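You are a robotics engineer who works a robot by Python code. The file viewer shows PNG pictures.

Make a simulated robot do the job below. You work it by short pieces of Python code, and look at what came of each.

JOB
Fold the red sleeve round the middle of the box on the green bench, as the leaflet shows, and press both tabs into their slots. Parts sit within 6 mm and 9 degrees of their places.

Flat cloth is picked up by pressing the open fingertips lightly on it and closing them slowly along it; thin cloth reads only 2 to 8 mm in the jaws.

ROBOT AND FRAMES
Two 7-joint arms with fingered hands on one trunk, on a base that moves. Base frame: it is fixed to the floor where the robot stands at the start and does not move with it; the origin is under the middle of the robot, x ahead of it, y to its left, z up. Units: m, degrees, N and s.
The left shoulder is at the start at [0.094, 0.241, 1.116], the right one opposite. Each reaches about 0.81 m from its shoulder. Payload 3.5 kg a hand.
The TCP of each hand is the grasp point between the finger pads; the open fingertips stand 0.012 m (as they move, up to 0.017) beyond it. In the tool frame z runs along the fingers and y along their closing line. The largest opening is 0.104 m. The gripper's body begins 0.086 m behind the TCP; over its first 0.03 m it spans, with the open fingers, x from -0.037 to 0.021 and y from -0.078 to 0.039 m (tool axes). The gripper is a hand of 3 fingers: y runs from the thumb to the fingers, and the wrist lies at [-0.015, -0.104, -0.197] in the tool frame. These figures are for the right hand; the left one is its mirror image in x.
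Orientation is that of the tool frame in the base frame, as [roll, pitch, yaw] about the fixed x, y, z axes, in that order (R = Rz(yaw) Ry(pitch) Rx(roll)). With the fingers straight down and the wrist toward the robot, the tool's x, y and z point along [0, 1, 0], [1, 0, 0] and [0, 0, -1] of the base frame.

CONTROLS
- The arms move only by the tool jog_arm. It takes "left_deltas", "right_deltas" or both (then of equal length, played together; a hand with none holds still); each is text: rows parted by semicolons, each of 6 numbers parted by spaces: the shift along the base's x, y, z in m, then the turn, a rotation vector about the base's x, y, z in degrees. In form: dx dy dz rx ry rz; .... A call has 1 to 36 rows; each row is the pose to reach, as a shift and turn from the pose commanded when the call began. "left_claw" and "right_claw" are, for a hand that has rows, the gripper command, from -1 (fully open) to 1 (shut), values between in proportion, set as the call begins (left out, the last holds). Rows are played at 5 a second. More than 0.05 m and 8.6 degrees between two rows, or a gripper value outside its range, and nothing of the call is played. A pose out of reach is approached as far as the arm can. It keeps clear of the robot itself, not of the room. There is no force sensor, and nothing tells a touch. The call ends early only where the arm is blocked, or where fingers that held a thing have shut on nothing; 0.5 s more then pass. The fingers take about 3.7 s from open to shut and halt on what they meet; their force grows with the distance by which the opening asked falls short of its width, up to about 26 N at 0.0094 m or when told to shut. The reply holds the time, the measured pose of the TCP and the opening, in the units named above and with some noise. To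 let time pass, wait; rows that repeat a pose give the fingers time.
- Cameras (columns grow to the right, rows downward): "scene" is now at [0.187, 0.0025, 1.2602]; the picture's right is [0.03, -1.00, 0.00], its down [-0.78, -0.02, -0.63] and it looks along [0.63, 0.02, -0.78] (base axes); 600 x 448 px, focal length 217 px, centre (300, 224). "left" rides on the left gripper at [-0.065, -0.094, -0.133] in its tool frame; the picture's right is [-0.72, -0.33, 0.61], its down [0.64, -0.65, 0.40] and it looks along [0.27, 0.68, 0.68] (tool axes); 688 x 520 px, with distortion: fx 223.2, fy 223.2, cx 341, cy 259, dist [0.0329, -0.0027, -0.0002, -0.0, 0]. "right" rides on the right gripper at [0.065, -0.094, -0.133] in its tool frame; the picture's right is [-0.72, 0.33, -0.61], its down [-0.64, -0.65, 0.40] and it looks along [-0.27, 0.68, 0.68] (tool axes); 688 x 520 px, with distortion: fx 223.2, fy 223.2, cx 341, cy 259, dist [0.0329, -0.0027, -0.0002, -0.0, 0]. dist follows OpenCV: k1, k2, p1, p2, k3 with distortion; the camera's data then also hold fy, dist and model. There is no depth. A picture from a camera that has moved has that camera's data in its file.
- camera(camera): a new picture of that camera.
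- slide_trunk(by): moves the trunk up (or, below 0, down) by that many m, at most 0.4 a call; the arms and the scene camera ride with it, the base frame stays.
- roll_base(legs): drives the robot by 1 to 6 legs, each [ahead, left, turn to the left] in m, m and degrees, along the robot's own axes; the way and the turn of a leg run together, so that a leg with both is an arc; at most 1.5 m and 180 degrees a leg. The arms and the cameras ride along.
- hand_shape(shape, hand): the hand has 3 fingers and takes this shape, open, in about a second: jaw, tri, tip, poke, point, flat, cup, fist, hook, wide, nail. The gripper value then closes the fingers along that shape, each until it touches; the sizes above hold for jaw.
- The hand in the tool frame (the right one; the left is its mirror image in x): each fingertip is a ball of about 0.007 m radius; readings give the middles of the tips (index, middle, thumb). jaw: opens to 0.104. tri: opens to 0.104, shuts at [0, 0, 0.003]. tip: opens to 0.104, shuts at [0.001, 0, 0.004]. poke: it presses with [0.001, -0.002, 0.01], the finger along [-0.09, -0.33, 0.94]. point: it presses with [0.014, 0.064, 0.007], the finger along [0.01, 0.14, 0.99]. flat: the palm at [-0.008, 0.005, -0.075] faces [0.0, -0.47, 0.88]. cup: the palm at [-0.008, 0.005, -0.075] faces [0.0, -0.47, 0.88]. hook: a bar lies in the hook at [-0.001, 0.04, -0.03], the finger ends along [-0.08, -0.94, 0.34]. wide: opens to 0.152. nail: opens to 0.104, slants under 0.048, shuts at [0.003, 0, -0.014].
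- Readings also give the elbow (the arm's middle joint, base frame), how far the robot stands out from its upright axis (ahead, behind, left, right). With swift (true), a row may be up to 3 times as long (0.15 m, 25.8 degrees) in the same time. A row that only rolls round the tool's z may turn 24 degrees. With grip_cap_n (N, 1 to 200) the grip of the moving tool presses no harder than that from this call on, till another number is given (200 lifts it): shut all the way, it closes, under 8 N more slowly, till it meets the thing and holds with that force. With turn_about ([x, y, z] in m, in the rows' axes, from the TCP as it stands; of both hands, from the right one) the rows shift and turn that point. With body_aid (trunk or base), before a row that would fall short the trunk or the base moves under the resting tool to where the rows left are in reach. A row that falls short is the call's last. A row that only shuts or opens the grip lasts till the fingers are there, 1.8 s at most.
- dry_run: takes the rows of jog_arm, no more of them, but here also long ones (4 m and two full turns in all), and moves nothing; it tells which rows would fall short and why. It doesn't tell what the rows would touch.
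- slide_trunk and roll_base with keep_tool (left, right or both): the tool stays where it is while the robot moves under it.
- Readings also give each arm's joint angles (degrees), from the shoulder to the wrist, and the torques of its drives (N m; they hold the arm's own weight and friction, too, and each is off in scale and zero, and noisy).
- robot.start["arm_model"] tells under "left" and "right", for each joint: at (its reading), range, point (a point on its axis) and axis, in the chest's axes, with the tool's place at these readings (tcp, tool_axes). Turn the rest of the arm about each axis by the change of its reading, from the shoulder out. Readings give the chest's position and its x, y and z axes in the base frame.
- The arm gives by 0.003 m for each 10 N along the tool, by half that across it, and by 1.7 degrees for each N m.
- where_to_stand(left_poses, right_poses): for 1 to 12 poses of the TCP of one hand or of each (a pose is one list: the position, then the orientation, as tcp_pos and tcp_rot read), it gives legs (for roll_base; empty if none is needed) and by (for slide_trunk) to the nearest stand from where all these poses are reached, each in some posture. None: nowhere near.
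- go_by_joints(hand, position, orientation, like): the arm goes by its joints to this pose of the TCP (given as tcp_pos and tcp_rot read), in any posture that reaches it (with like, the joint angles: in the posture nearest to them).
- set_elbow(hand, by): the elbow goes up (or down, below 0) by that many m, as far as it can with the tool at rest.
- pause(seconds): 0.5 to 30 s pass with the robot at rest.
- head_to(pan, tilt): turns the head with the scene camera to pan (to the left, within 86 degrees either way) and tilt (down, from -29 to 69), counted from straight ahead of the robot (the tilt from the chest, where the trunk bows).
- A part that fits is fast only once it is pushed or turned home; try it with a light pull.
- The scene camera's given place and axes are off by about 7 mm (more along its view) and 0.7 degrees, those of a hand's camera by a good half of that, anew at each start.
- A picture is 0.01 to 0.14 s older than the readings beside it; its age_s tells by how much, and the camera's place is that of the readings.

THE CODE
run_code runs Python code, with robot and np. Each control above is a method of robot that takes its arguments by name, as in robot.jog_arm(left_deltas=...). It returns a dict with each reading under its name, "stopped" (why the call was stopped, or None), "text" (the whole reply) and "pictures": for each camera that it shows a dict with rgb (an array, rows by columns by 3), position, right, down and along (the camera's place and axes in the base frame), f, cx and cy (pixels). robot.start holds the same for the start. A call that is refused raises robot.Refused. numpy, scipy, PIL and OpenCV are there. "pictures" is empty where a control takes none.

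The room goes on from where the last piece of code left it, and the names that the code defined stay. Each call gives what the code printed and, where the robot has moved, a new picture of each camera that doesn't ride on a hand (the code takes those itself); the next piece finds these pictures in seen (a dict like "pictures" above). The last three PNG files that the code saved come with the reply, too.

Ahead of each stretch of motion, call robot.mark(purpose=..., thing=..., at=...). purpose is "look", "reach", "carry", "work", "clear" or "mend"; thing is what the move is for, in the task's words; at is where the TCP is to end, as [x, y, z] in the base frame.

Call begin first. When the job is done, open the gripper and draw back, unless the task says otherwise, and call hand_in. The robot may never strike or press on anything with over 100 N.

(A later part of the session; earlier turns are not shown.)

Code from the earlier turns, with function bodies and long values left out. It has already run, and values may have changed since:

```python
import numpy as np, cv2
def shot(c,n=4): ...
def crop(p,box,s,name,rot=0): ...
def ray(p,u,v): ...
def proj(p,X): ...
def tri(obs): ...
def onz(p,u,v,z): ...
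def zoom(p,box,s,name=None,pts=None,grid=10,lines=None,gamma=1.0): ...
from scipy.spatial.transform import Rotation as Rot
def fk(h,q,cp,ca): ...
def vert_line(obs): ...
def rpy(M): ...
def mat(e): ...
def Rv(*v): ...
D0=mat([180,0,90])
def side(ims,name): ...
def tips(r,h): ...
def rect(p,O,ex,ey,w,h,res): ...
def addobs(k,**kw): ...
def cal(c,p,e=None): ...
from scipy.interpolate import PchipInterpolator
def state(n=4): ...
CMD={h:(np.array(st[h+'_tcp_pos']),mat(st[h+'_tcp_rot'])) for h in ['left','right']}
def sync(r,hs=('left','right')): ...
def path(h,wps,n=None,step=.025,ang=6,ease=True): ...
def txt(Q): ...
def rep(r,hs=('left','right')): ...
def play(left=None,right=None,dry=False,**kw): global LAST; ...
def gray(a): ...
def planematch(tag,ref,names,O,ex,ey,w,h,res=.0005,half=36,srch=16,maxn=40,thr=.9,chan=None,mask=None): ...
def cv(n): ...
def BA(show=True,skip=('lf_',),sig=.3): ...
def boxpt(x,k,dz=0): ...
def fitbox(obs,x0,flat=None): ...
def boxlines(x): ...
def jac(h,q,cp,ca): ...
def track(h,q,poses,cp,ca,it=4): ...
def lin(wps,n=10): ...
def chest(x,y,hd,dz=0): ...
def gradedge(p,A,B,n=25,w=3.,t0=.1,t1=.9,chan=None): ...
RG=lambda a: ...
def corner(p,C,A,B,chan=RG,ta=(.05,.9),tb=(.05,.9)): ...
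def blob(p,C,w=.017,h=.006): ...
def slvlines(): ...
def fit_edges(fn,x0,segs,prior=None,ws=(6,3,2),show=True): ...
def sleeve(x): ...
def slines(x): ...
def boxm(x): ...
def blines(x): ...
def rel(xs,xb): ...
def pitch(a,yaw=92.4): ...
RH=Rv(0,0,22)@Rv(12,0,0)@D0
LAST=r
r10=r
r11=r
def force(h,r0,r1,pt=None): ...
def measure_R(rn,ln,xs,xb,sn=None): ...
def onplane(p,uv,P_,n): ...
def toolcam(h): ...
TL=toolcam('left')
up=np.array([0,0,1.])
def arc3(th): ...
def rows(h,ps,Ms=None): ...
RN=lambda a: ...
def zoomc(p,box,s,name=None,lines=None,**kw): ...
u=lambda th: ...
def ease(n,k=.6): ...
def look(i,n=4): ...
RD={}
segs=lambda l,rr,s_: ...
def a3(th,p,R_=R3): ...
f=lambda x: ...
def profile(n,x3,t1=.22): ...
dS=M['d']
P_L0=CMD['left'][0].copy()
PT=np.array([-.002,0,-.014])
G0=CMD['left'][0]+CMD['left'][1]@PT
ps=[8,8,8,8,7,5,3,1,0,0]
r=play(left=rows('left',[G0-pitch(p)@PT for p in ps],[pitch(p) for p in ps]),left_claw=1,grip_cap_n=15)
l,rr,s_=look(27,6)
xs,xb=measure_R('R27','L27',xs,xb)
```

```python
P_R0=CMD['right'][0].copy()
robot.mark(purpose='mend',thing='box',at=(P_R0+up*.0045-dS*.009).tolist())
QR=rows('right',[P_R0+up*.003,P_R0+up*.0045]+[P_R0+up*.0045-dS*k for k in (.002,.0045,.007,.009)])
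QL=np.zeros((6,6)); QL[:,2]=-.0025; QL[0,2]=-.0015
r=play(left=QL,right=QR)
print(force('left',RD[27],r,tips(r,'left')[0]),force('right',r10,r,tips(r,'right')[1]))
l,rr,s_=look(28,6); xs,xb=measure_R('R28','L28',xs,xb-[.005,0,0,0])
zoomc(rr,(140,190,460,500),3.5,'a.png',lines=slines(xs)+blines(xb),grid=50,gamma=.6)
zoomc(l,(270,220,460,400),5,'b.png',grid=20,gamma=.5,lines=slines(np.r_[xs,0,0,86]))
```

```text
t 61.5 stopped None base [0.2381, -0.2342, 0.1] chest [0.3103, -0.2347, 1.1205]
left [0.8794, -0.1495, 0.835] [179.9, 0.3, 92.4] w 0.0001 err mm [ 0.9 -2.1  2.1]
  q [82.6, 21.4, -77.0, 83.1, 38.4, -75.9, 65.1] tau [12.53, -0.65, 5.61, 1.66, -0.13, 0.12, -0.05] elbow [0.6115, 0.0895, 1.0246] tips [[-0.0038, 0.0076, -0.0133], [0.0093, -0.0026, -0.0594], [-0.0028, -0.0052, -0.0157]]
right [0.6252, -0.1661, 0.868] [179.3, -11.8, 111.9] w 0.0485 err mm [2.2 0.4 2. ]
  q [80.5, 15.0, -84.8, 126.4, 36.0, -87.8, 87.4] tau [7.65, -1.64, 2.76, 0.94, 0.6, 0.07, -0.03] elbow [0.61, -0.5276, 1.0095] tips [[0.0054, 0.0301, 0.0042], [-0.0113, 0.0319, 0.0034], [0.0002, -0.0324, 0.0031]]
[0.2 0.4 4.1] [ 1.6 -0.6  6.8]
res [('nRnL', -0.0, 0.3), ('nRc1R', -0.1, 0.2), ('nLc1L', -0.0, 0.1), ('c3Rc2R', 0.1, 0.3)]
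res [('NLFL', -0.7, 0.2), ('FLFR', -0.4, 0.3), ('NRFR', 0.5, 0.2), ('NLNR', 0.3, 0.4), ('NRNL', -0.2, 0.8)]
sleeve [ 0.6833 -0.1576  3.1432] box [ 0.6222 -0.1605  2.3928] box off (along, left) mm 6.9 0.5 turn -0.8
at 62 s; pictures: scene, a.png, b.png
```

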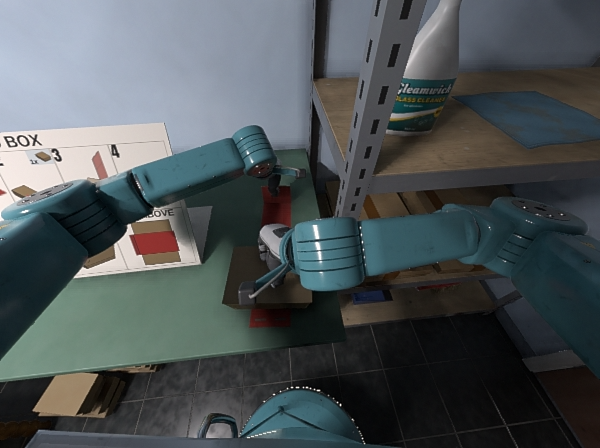

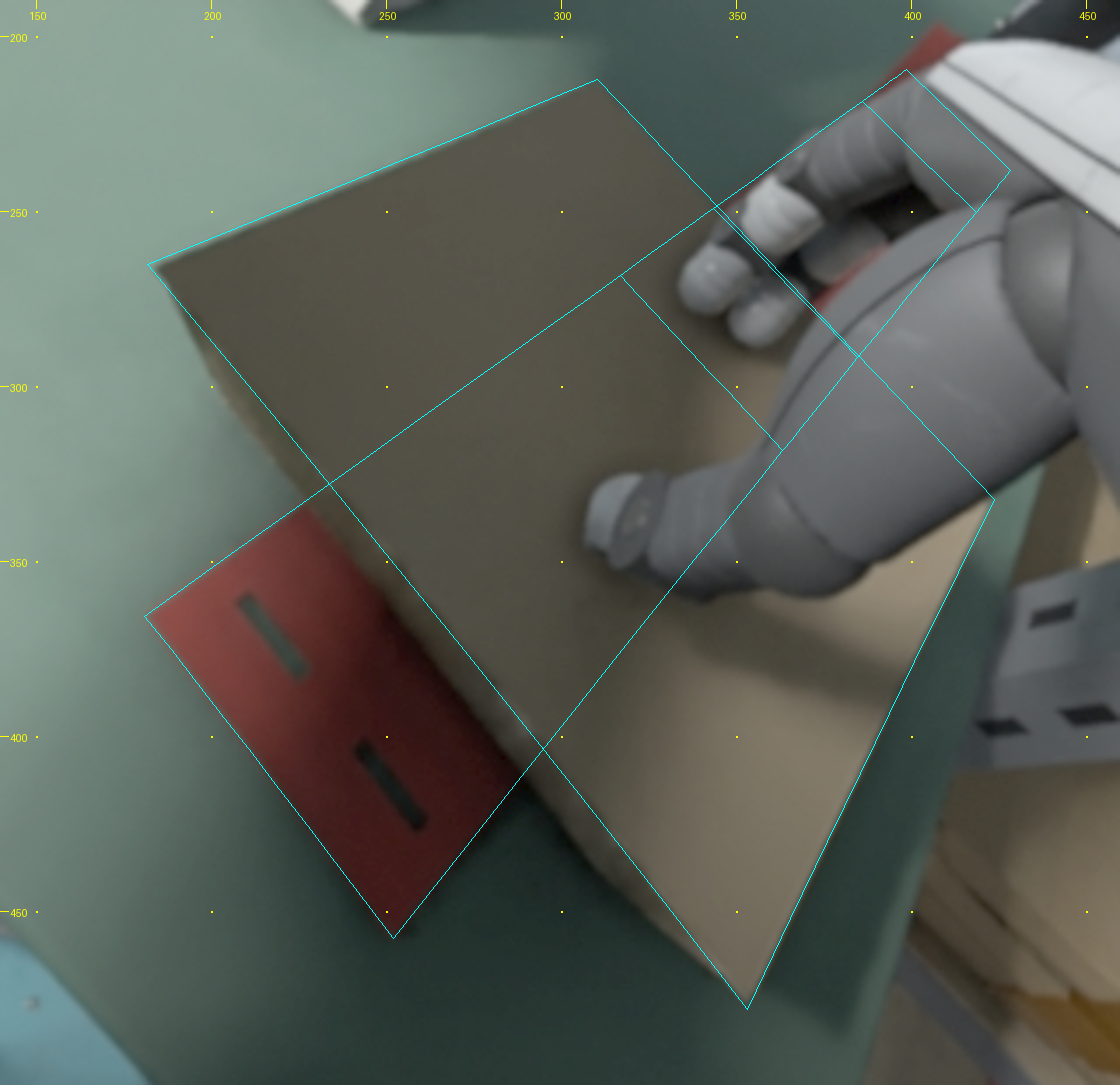

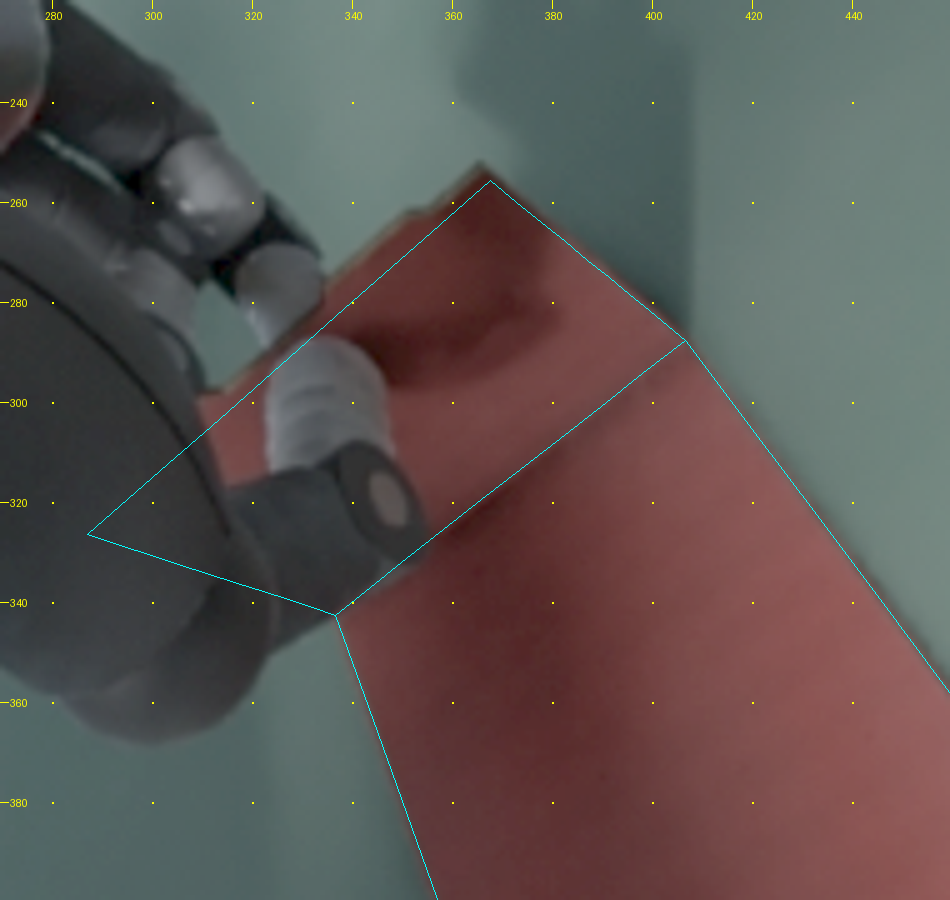

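```python
RH2=Rv(0,0,22)@Rv(0,14,0)@Rv(12,0,0)@D0
IT=np.array([0.0054,0.0301,0.0042]); FT=np.array(r10['right_fingertips'])
def at_tip(P_,Mx,T_=IT): return (np.array(P_)-Mx@T_,Mx)
RHm=Rv(0,0,22)@Rv(0,7,0)@Rv(12,0,0)@D0
I0=CMD['right'][0]+RH@IT
w=[at_tip(I0+[.004,0,.009],RH),at_tip([.678,-.151,.875],RHm),at_tip([.695,-.152,.868],RH2),at_tip([.696,-.152,.853],RH2)]
print(w[-1][0]+FT@RH2.T)
Q=path('right',w,step=.012,ang=4); e0=Q[-1]
Q=np.vstack([Q]+[e0+np.r_[-dS*k,0,0,0] for k in (.002,.005,.008,.010)])
play(right=Q,dry=True)
robot.mark(purpose='mend',thing='box',at=(CMD['right'][0]+Q[-1][:3]).tolist())
r=play(right=Q); print(tips(r,'right'))
l,rr,s_=look(29,6); xs,xb=measure_R('R29','L29',xs,xb-[.004,0,0,0])
zoomc(rr,(140,190,460,520),3.5,'a.png',lines=slines(xs)+blines(xb),grid=50,gamma=.6)
```

```text
[[ 0.696  -0.152   0.853 ]
 [ 0.7016 -0.1672  0.8504]
 [ 0.6418 -0.1796  0.8681]]
every row is in reach
right fingertips at the last pose, as now bent (base frame): [[0.686, -0.152, 0.853], [0.693, -0.167, 0.849], [0.632, -0.18, 0.868]]
t 64.4 stopped None base [0.2381, -0.2342, 0.1] chest [0.3105, -0.2347, 1.1204]
right [0.6627, -0.1696, 0.8629] [-165.8, -11.6, 109.1] w 0.0472 err mm [ 0.8 -0.7 -0.3]
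  q [82.9, 13.0, -79.2, 108.8, 55.7, -84.2, 74.5] tau [11.48, -1.19, 5.61, 1.51, -0.33, 0.27, 0.01] elbow [0.615, -0.5152, 1.0251] tips [[0.006, 0.0298, 0.0039], [-0.011, 0.0301, 0.003], [0.0002, -0.0324, 0.0031]]
[[ 0.6864 -0.1528  0.8532]
 [ 0.6924 -0.1685  0.8506]
 [ 0.6326 -0.1809  0.8678]]
res [('nRnL', -0.1, 0.3), ('nRc1R', -0.0, 1.1), ('nLc1L', 0.1, 0.7), ('c3Rc2R', -0.0, 0.3)]
res [('NLFL', 0.1, 0.1), ('FLFR', -0.2, 0.4), ('NRFR', -0.1, 0.1), ('NLNR', 0.1, 0.1)]
sleeve [ 0.6856 -0.1576  3.1365] box [ 0.6192 -0.1613  2.9312] box off (along, left) mm 1.5 -0.0 turn -0.2
at 64 s; pictures: scene, a.png
```

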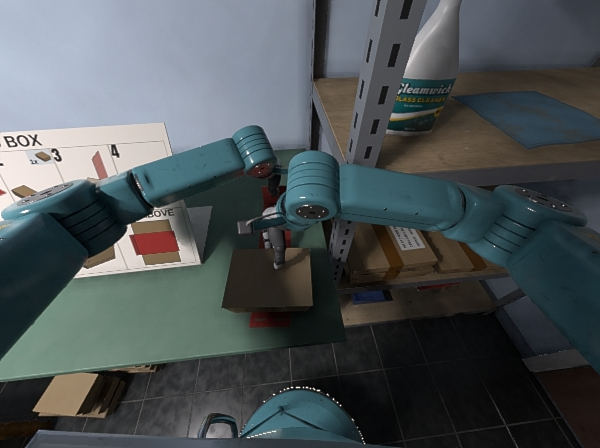

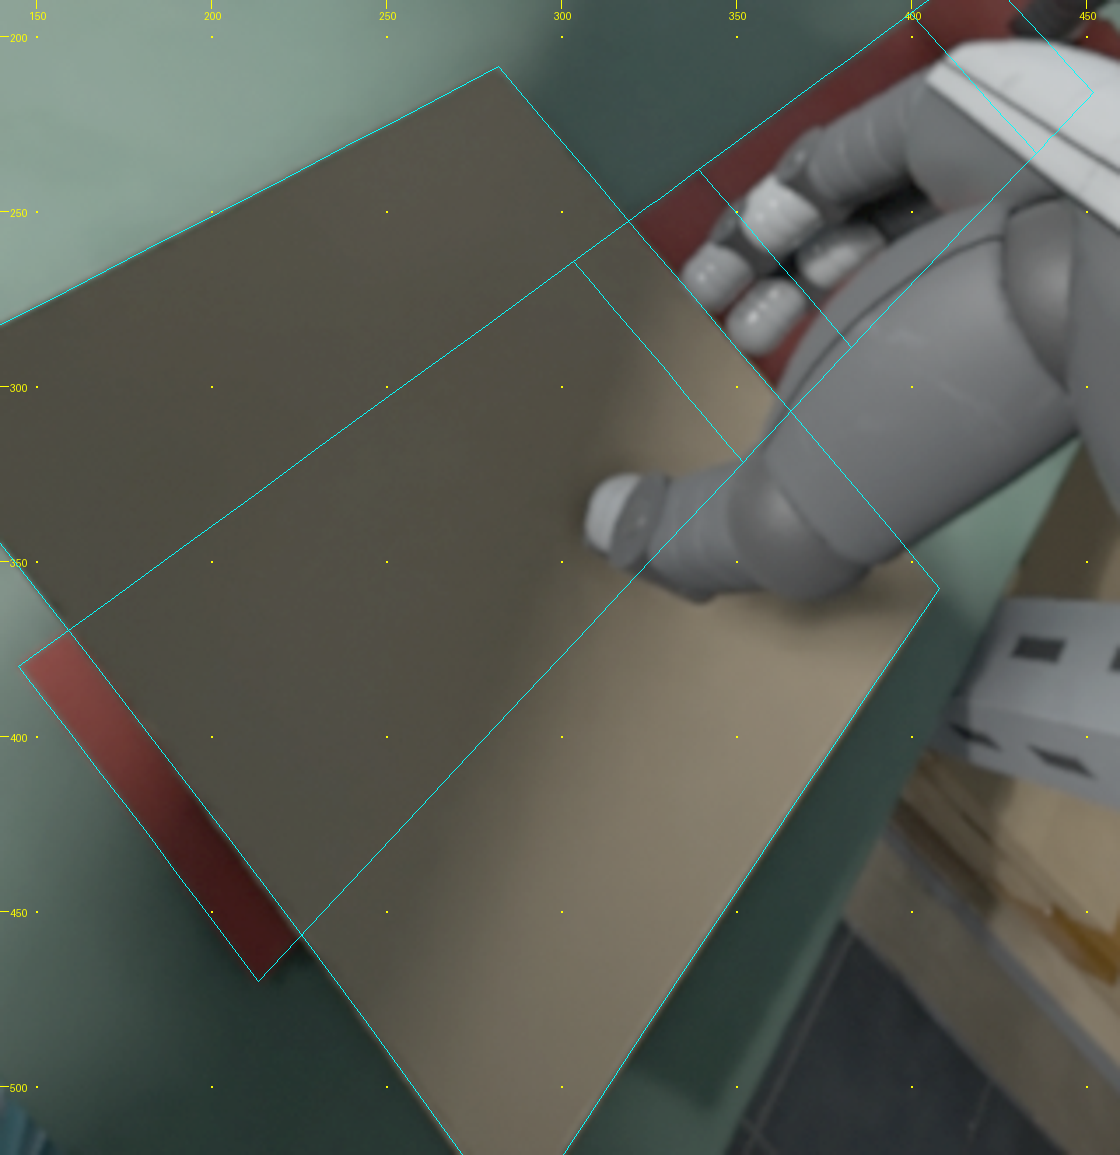

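```python
M=sleeve(xs); dS=M['d']
I0=CMD['right'][0]+RH2@IT
robot.mark(purpose='reach',thing='box',at=[.621,-.166,.8668])
Q=path('right',[at_tip(I0-dS*.0018,RH2),at_tip(I0+[.001,0,.006],RH2),at_tip(I0+[-.002,0,.017],RH2),at_tip([.668,-.150,.875],RHm),([.621,-.166,.873],RH),([.621,-.166,.8668],RH)],step=.010,ang=4)
r=play(right=Q); print(force('right',r10,r,tips(r,'right')[1]))
TCP0=CMD['left'][0]+up*.0025; M0=CMD['left'][1].copy(); c30=M['c3'].copy(); C3t=M0.T@(c30-TCP0)
def Rp(p): return Rot.from_rotvec(M['e']*np.radians(p)).as_matrix()
def carry(a1,a2,p):
    Mx=Rp(p)@M0; return sleeve(np.r_[xs,a1,a2,0])['c3']-Mx@C3t,Mx
def carry_rows(keys,n):
    keys=np.array(keys,float); ps=np.array([carry(*k)[0] for k in keys]); s=np.r_[0,np.cumsum(np.linalg.norm(np.diff(ps,axis=0),axis=1)+np.abs(np.diff(keys[:,2]))*.002)]
    K=PchipInterpolator(s,keys)(ease(n)*s[-1]); w=[carry(*k) for k in K]; return rows('left',[q[0] for q in w],[q[1] for q in w])
Q=carry_rows([(0,0,0),(0,12,0),(8,26,0),(25,33,-1),(48,34,-6)],19)
play(left=Q,dry=True)
robot.mark(purpose='work',thing='red sleeve',at=carry(48,34,-6)[0].tolist())
r=play(left=Q); print(force('right',r10,r,tips(r,'right')[1]))
l,rr,s_=look(30,4); xg=np.r_[xs,48,34,9]
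zoomc(l,(150,100,688,520),2.5,'a.png',lines=slines(xg)+blines(xb),grid=50,gamma=.55)
zoomc(rr,(100,0,688,520),2.2,'b.png',lines=slines(xg)+blines(xb),grid=50,gamma=.55)
```

```text
t 66.5 stopped None base [0.2381, -0.2342, 0.1] chest [0.309, -0.2343, 1.12]
right [0.6213, -0.1657, 0.8694] [179.5, -12.0, 112.0] w 0.0476 err mm [0.3 0.3 2.6]
  q [80.8, 14.9, -85.4, 126.7, 36.0, -87.6, 88.3] tau [8.78, -0.76, 3.52, 1.18, -0.04, 0.18, -0.01] elbow [0.609, -0.525, 1.0115] tips [[0.006, 0.0298, 0.0039], [-0.0113, 0.0303, 0.0024], [0.0002, -0.0324, 0.0031]]
[ 0.2 -0.8  4.6]
every row is in reach
left fingertips at the last pose, as now bent (base frame): [[0.746, -0.159, 1.027], [0.731, -0.147, 1.071], [0.733, -0.159, 1.028]]
t 71.0 stopped None base [0.2381, -0.2342, 0.1] chest [0.3094, -0.2343, 1.1196]
left [0.7393, -0.1549, 1.0121] [174.1, 0.0, 92.3] w 0.0003 err mm [-0.8  0.   0.5]
  q [104.2, 29.1, -75.7, 122.2, 56.1, -103.4, 86.8] tau [10.84, -0.14, 6.94, -0.37, -0.43, 0.0, -0.01] elbow [0.6083, 0.1293, 1.1358] tips [[-0.0038, 0.0076, -0.0133], [0.0093, -0.0026, -0.0594], [-0.0028, -0.0052, -0.0157]]
[-0.2 -0.3  5. ]
at 71 s; pictures: scene, a.png, b.png
```

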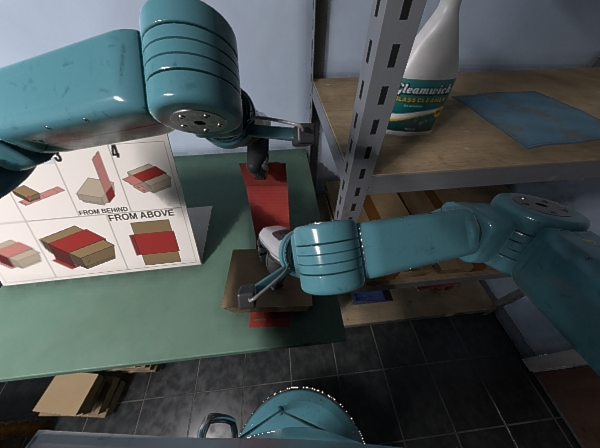

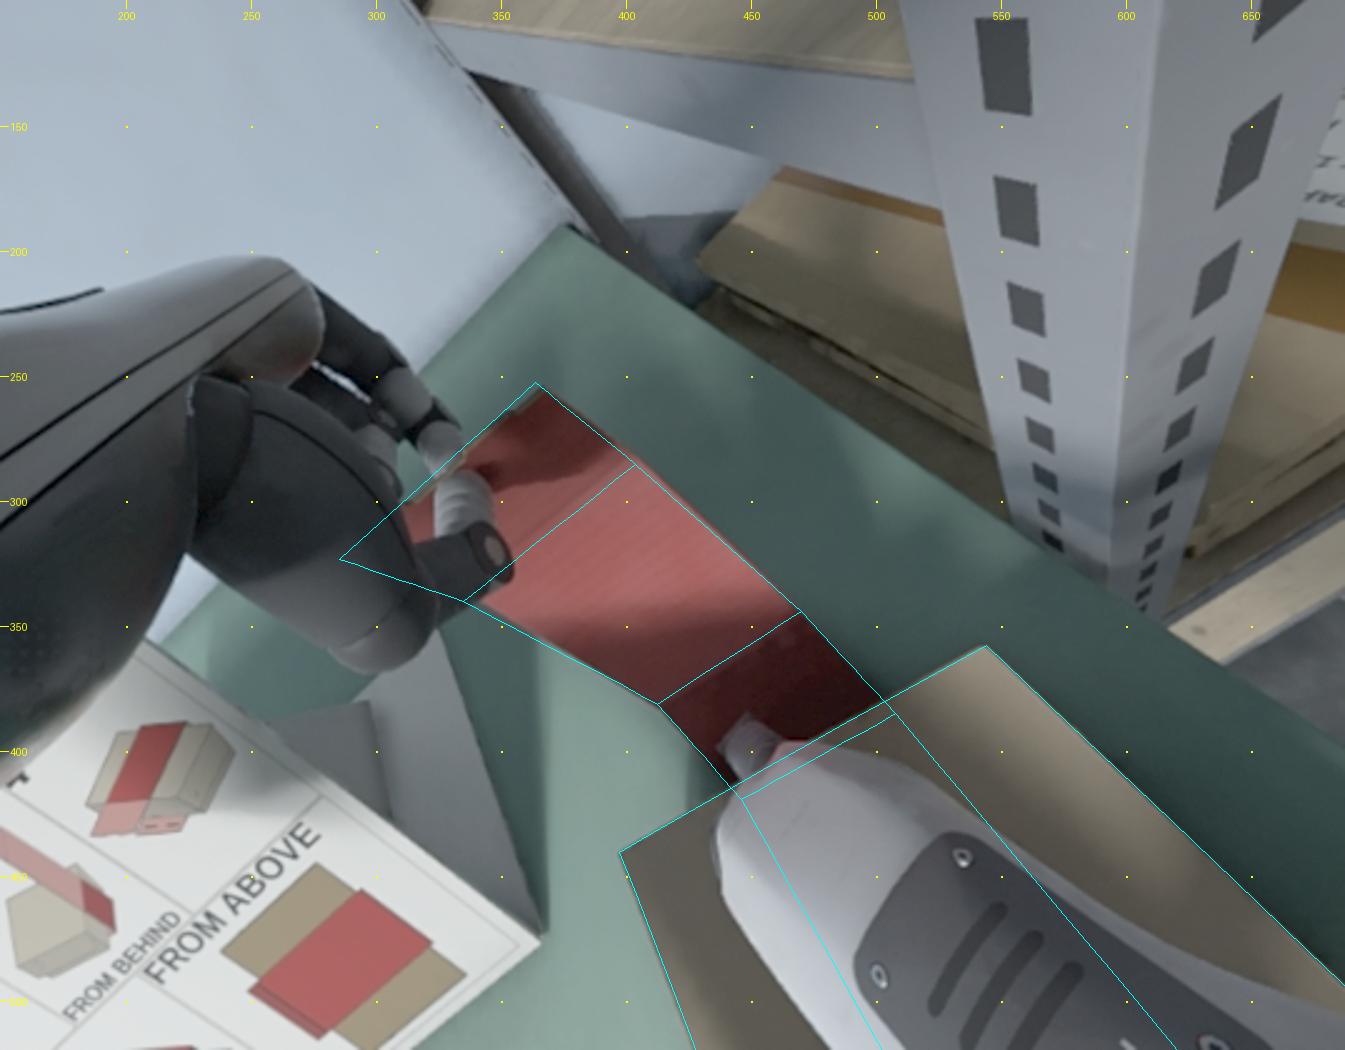

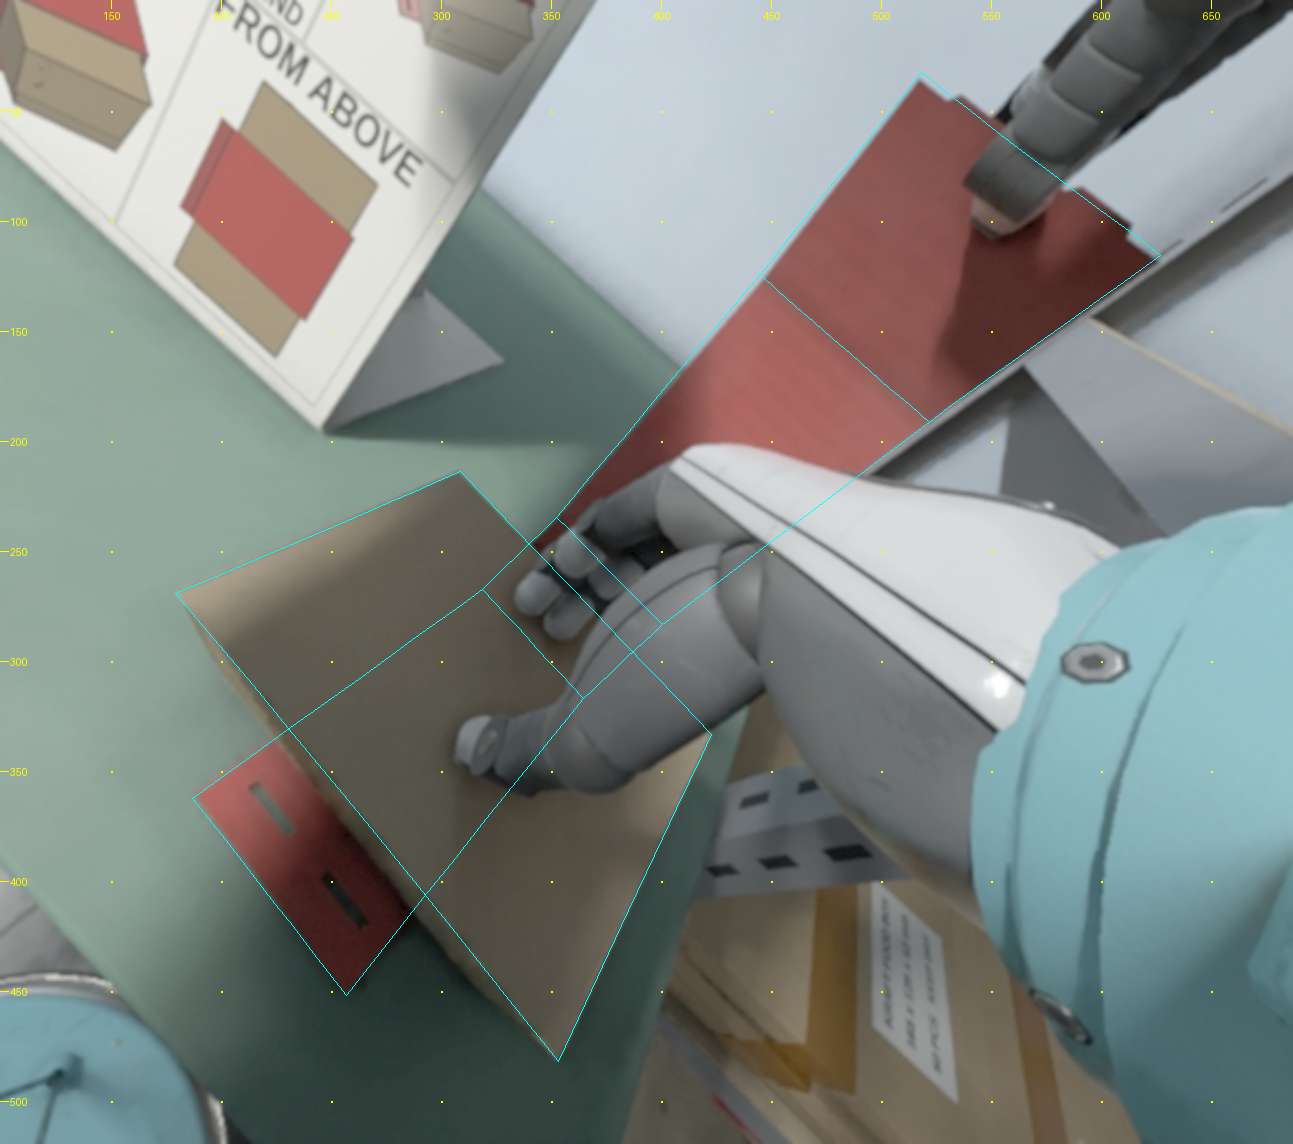

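```python
DXB=.195; sh=np.array([DXB,0,0])
JT=np.array([[0.006,0.0585,0.003],[-0.011,0.0587,0.004],[0,-0.0586,0.0015]])
def holdpose(xs,zth=.872,roll=25,yaw=10,pit=9,gap=.008):
    Mm=sleeve(xs); Mx=Rv(0,0,xs[2]+yaw)@Rv(0,pit,0)@Rv(roll,0,0)@D0; T=JT@Mx.T
    a=gap-(T[:2]@Mm['d']).min(); b=-.006-T[2]@Mm['e']
    P_=Mm['c1']+a*Mm['d']+b*Mm['e']; P_[2]=zth-T[2,2]; return P_,Mx
hp=holdpose(xs); print(hp[0],hp[0]+JT@hp[1].T,'wrist',hp[0]+hp[1]@[-.015,-.104,-.197],'cam',hp[0]+hp[1]@[.065,-.094,-.133])
RPK=(np.array([.61,-.262,.90]),hp[1])
wl=[carry(48,34,-6),carry(75,28,-20),carry(87,45,-48),carry(88,82,-85),carry(88,82,-85),(np.array([.50,-.167,.90]),pitch(-35)),(np.array([.54,-.165,.83]),pitch(-35))]
wr=[CMD['right'],RPK,RPK,RPK,hp,hp,hp]
QL=rows('left',[w[0]+sh for w in wl],[w[1] for w in wl]); QR=rows('right',[w[0]+sh for w in wr],[w[1] for w in wr])
play(left=QL,right=QR,dry=True)
for h,ww in (('left',wl),('right',wr)):
    o=track(h,LAST[h+'_joint angles'],lin([CMD[h]]+[(w[0]+sh,w[1]) for w in ww]),LAST['chest position'],LAST['chest axes'])
    for i in range(9,len(o),10): print(h,o[i][0].round(0),round(o[i][1],4),'elb',(o[i][2][3]-sh).round(3),'wr',(o[i][2][5]-sh).round(3))
```

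```text
[ 0.6378 -0.1567  0.8642] [[ 0.6925 -0.1371  0.8548]
 [ 0.6948 -0.1519  0.8468]
 [ 0.581  -0.1693  0.872 ]] wrist [ 0.586  -0.2683  1.0505] cam [ 0.5693 -0.1699  1.0251]
every row is in reach
left fingertips at the last pose, as now bent (base frame): [[0.733, -0.17, 0.847], [0.698, -0.159, 0.878], [0.721, -0.169, 0.841]]
right fingertips at the last pose, as now bent (base frame): [[0.861, -0.143, 0.858], [0.863, -0.158, 0.851], [0.801, -0.163, 0.866]]
left [105.  15. -78.  69.  52. -78.  56.] 0.0 elb [0.433 0.058 1.136] wr [ 0.615 -0.145  1.197]
left [103.  26. -81. 106.  38. -89.  79.] 0.0 elb [0.418 0.114 1.127] wr [ 0.494 -0.152  1.17 ]
left [  95.   26. -102.  132.   -6. -110.   99.] 0.0 elb [0.417 0.111 1.078] wr [ 0.358 -0.159  1.037]
left [  64.   20. -117.  105.  -75. -115.  101.] 0.0 elb [0.358 0.085 0.926] wr [ 0.317 -0.162  0.801]
left [  64.   20. -117.  105.  -75. -115.  101.] 0.0 elb [0.358 0.085 0.926] wr [ 0.317 -0.162  0.801]
left [  66.   25.  -89.  138.  -19. -115.   82.] 0.0 elb [0.367 0.105 0.948] wr [ 0.301 -0.161  1.002]
left [  62.   28.  -92.  124.  -23. -100.   90.] 0.0 elb [0.351 0.12  0.937] wr [ 0.341 -0.159  0.932]
right [ 87.  12. -81.  84.  52. -62.  57.] 0.0 elb [ 0.425 -0.509  1.043] wr [ 0.545 -0.257  1.057]
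right [ 85.  30. -72.  94.  68. -65.  59.] 0.0 elb [ 0.399 -0.601  1.045] wr [ 0.558 -0.374  1.087]
right [ 85.  30. -72.  94.  68. -65.  59.] 0.0 elb [ 0.399 -0.601  1.045] wr [ 0.558 -0.374  1.087]
right [ 85.  30. -72.  94.  68. -65.  59.] 0.0 elb [ 0.399 -0.601  1.045] wr [ 0.558 -0.374  1.087]
right [ 85.   9. -76.  73.  63. -60.  59.] 0.0 elb [ 0.424 -0.497  1.034] wr [ 0.586 -0.269  1.051]
right [ 85.   9. -76.  73.  63. -60.  59.] 0.0 elb [ 0.424 -0.497  1.034] wr [ 0.586 -0.269  1.051]
right [ 85.   9. -76.  73.  63. -60.  59.] 0.0 elb [ 0.424 -0.497  1.034] wr [ 0.586 -0.269  1.051]
at 71 s; pictures: scene
```

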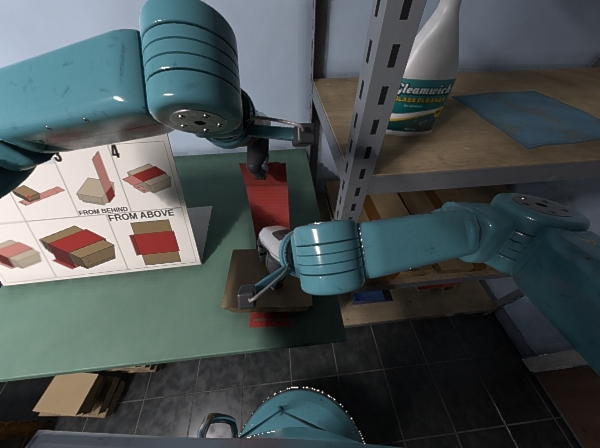

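```python
robot.mark(purpose='work',thing='red sleeve',at=CMD['left'][0].tolist())
r=robot.roll_base(legs=[[-0.215,-0.025,0]],keep_tool='both'); LAST=r; rep(r); print(r['text'][:300])
l,rr,s_=look(31,4); xg=np.r_[xs,48,34,9]
zoomc(l,(150,100,688,520),2.5,'a.png',lines=slines(xg)+blines(xb),grid=50,gamma=.55)
zoomc(rr,(100,0,688,520),2.2,'b.png',lines=slines(xg)+blines(xb),grid=50,gamma=.55)
```

```text
t 76.0 stopped None base [0.0203, -0.2591, 0.1] chest [0.0941, -0.2591, 1.1196]
left [0.7395, -0.1551, 1.0125] [174.1, -0.1, 92.3] w 0.0002 err mm [-0.6 -0.2  0.9]
  q [104.1, 16.1, -76.5, 64.5, 52.9, -75.8, 50.8] tau [16.29, -0.31, 6.93, 0.84, -0.42, 0.48, 0.02] elbow [0.4134, 0.0383, 1.1337] tips [[-0.0038, 0.0076, -0.0133], [0.0093, -0.0026, -0.0594], [-0.0028, -0.0052, -0.0157]]
right [0.6208, -0.1642, 0.8695] [179.4, -11.9, 112.1] w 0.0468 err mm [-0.2  1.8  2.7]
  q [87.1, 5.5, -79.4, 74.4, 52.4, -61.0, 53.3] tau [11.97, -0.91, 3.88, 0.89, -0.07, 0.0, 0.0] elbow [0.4105, -0.5023, 1.0443] tips [[0.006, 0.0298, 0.0039], [-0.0106, 0.0286, 0.0041], [0.0002, -0.0324, 0.0031]]
time: 76.0
left_tcp_pos: [0.7395, -0.1551, 1.0125]
left_tcp_rot: [174.1, -0.1, 92.3]
left_width: 0.0002
left_shape: nail
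left_fingertips: [[-0.0038, 0.0076, -0.0133], [0.0093, -0.0026, -0.0594], [-0.0028, -0.0052, -0.0157]]
left_joint angles: [104.1, 16.1, -76.5, 64.5, 52.9, -75.8, 50.8]
left_joint
at 76 s; pictures: scene, a.png, b.png
```

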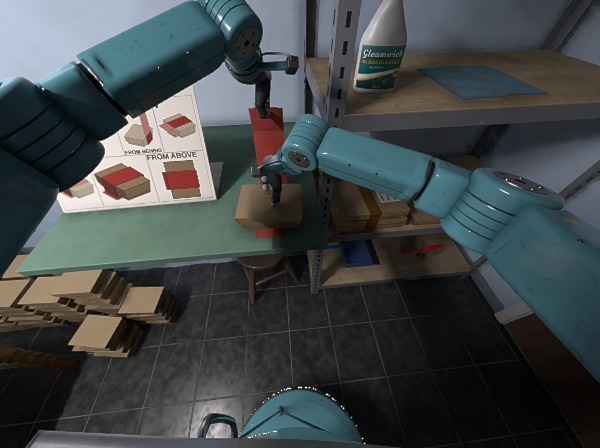

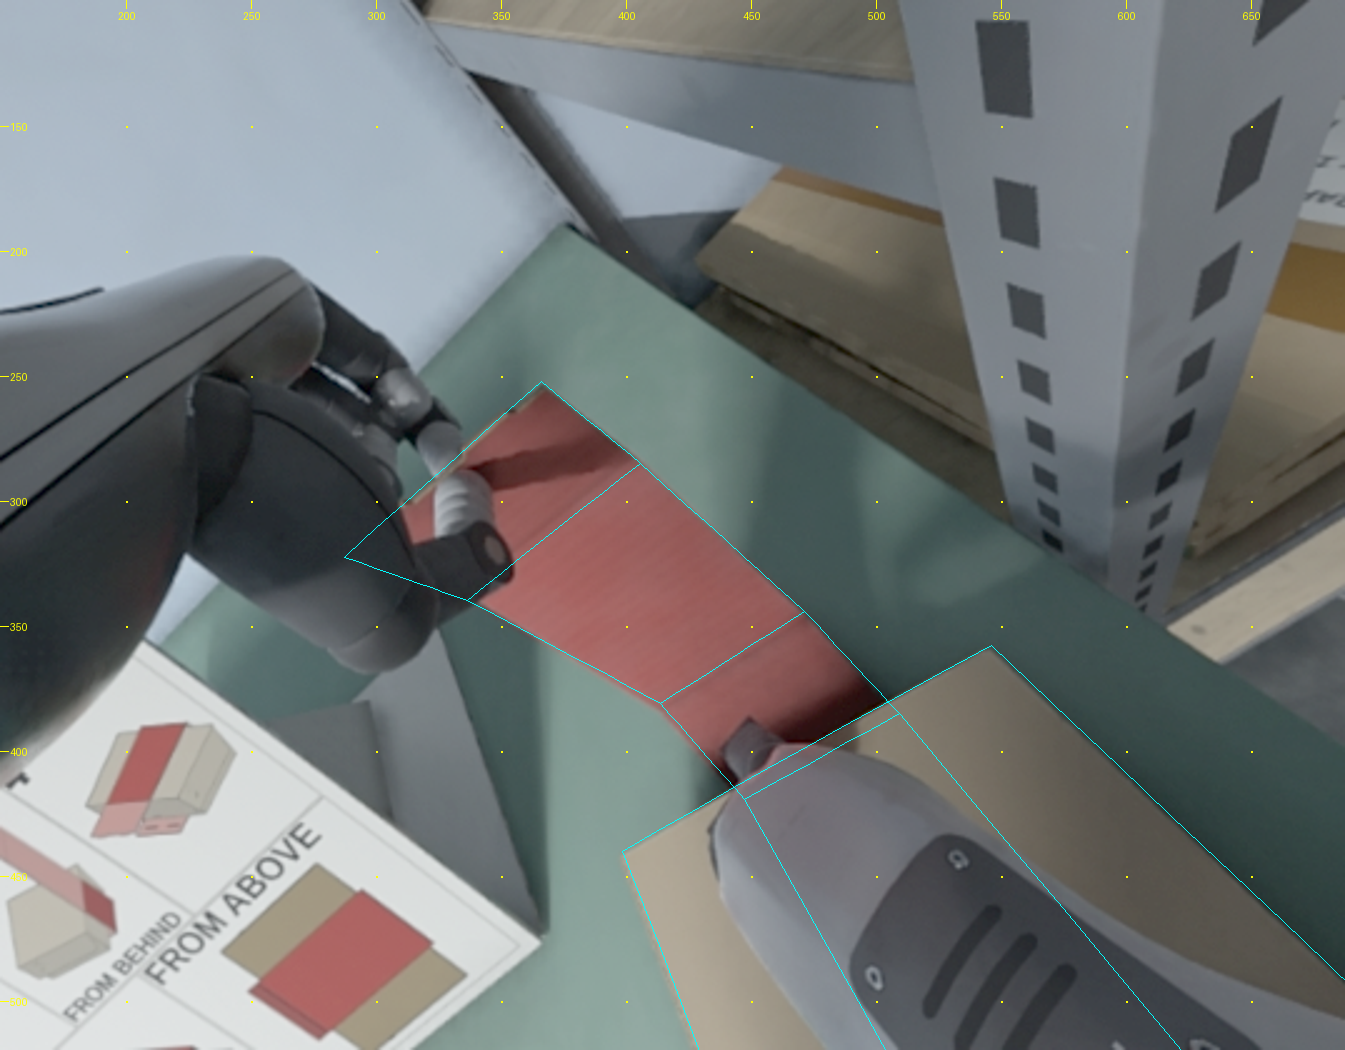

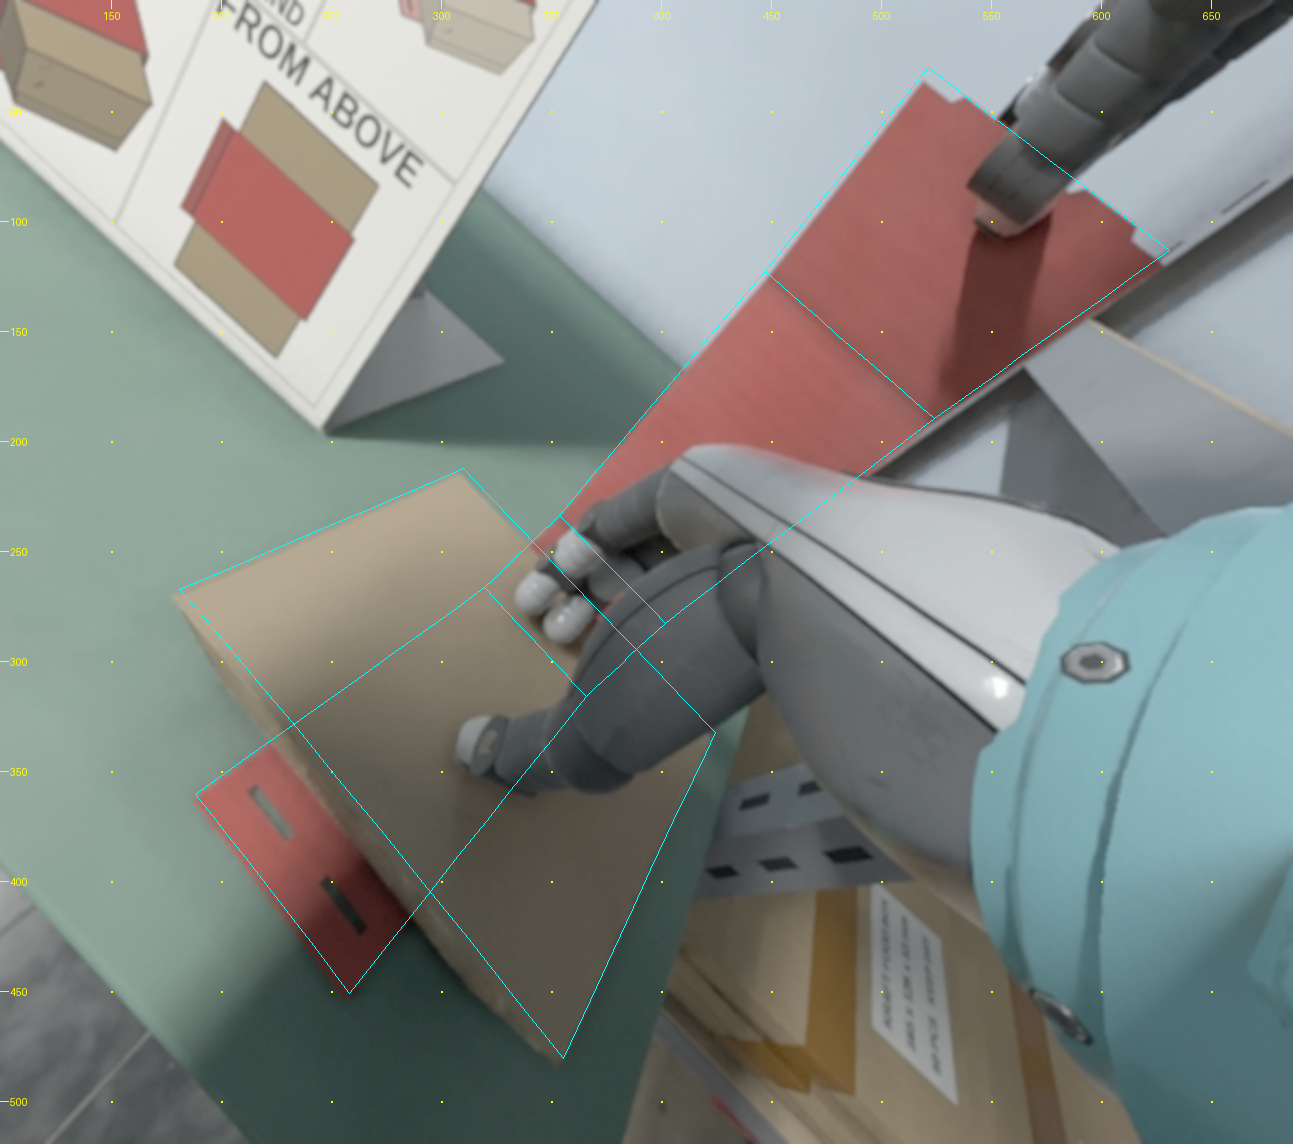

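```python
def measure_R2(rn,xs,xb):
    rr=cv(rn)
    xs=fit_edges(sleeve,xs[:3],[(rr,'nR','nL',.05,.95,RG),(rr,'nR','c1R',.02,.15,RG),(rr,'nL','c1L',.02,.17,RG)],show=False)
    xb=fit_edges(lambda x:boxm(np.r_[x,.857]),xb[:3],[(rr,'NL','FL',.05,.95,None),(rr,'FL','FR',.02,.2,None),(rr,'NR','FR',.05,.9,None),(rr,'NL','NR',.01,.05,None),(rr,'NR','NL',.01,.06,None)],show=False)
    rel(xs,xb); return xs,np.r_[xb,.857]
measure_R2('R30',xs,xb); measure_R2('R31',xs,xb)
robot.mark(purpose='clear',thing='box',at=[.61,-.262,.90])
r=play(right=path('right',[(CMD['right'][0]+[0,0,.008],RH),(CMD['right'][0]+[-.006,-.008,.022],RH)],n=3))
l,rr,s_=look(32,4); measure_R2('R32',xs,xb)
zoomc(l,(150,100,688,520),2.5,'a.png',lines=slines(xg)+blines(xb),grid=50,gamma=.55)
zoomc(rr,(100,0,688,520),2.2,'b.png',lines=slines(xg)+blines(xb),grid=50,gamma=.55)
side([zoomc(cv(n),(305,240,385,320),6,grid=10,gamma=.55) for n in ('L27','L30','L31','L32')],'c.png')
```

```text
sleeve [ 0.6862 -0.1584  2.7225] box [ 0.6188 -0.161   2.851 ] box off (along, left) mm 0.6 0.5 turn 0.1
sleeve [ 0.6841 -0.1591  2.736 ] box [ 0.6162 -0.1614  2.9671] box off (along, left) mm 0.0 0.9 turn 0.2
t 77.2 stopped None base [0.0203, -0.2591, 0.1] chest [0.0944, -0.259, 1.1195]
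right [0.617, -0.1722, 0.8919] [179.3, -11.9, 112.0] w 0.0478 err mm [2.  1.8 3.1]
  q [88.7, 7.5, -77.9, 78.3, 53.5, -63.9, 54.0] tau [15.03, -1.09, 6.19, 1.09, -0.22, 0.45, 0.01] elbow [0.4087, -0.51, 1.0514] tips [[0.006, 0.0298, 0.0039], [-0.011, 0.0315, 0.0038], [0.0002, -0.0324, 0.0031]]
sleeve [ 0.6851 -0.1483  7.0372] box [ 0.6186 -0.1573  1.364 ] box off (along, left) mm 0.9 -0.7 turn -5.7
at 77 s; pictures: scene, a.png, b.png, c.png
```

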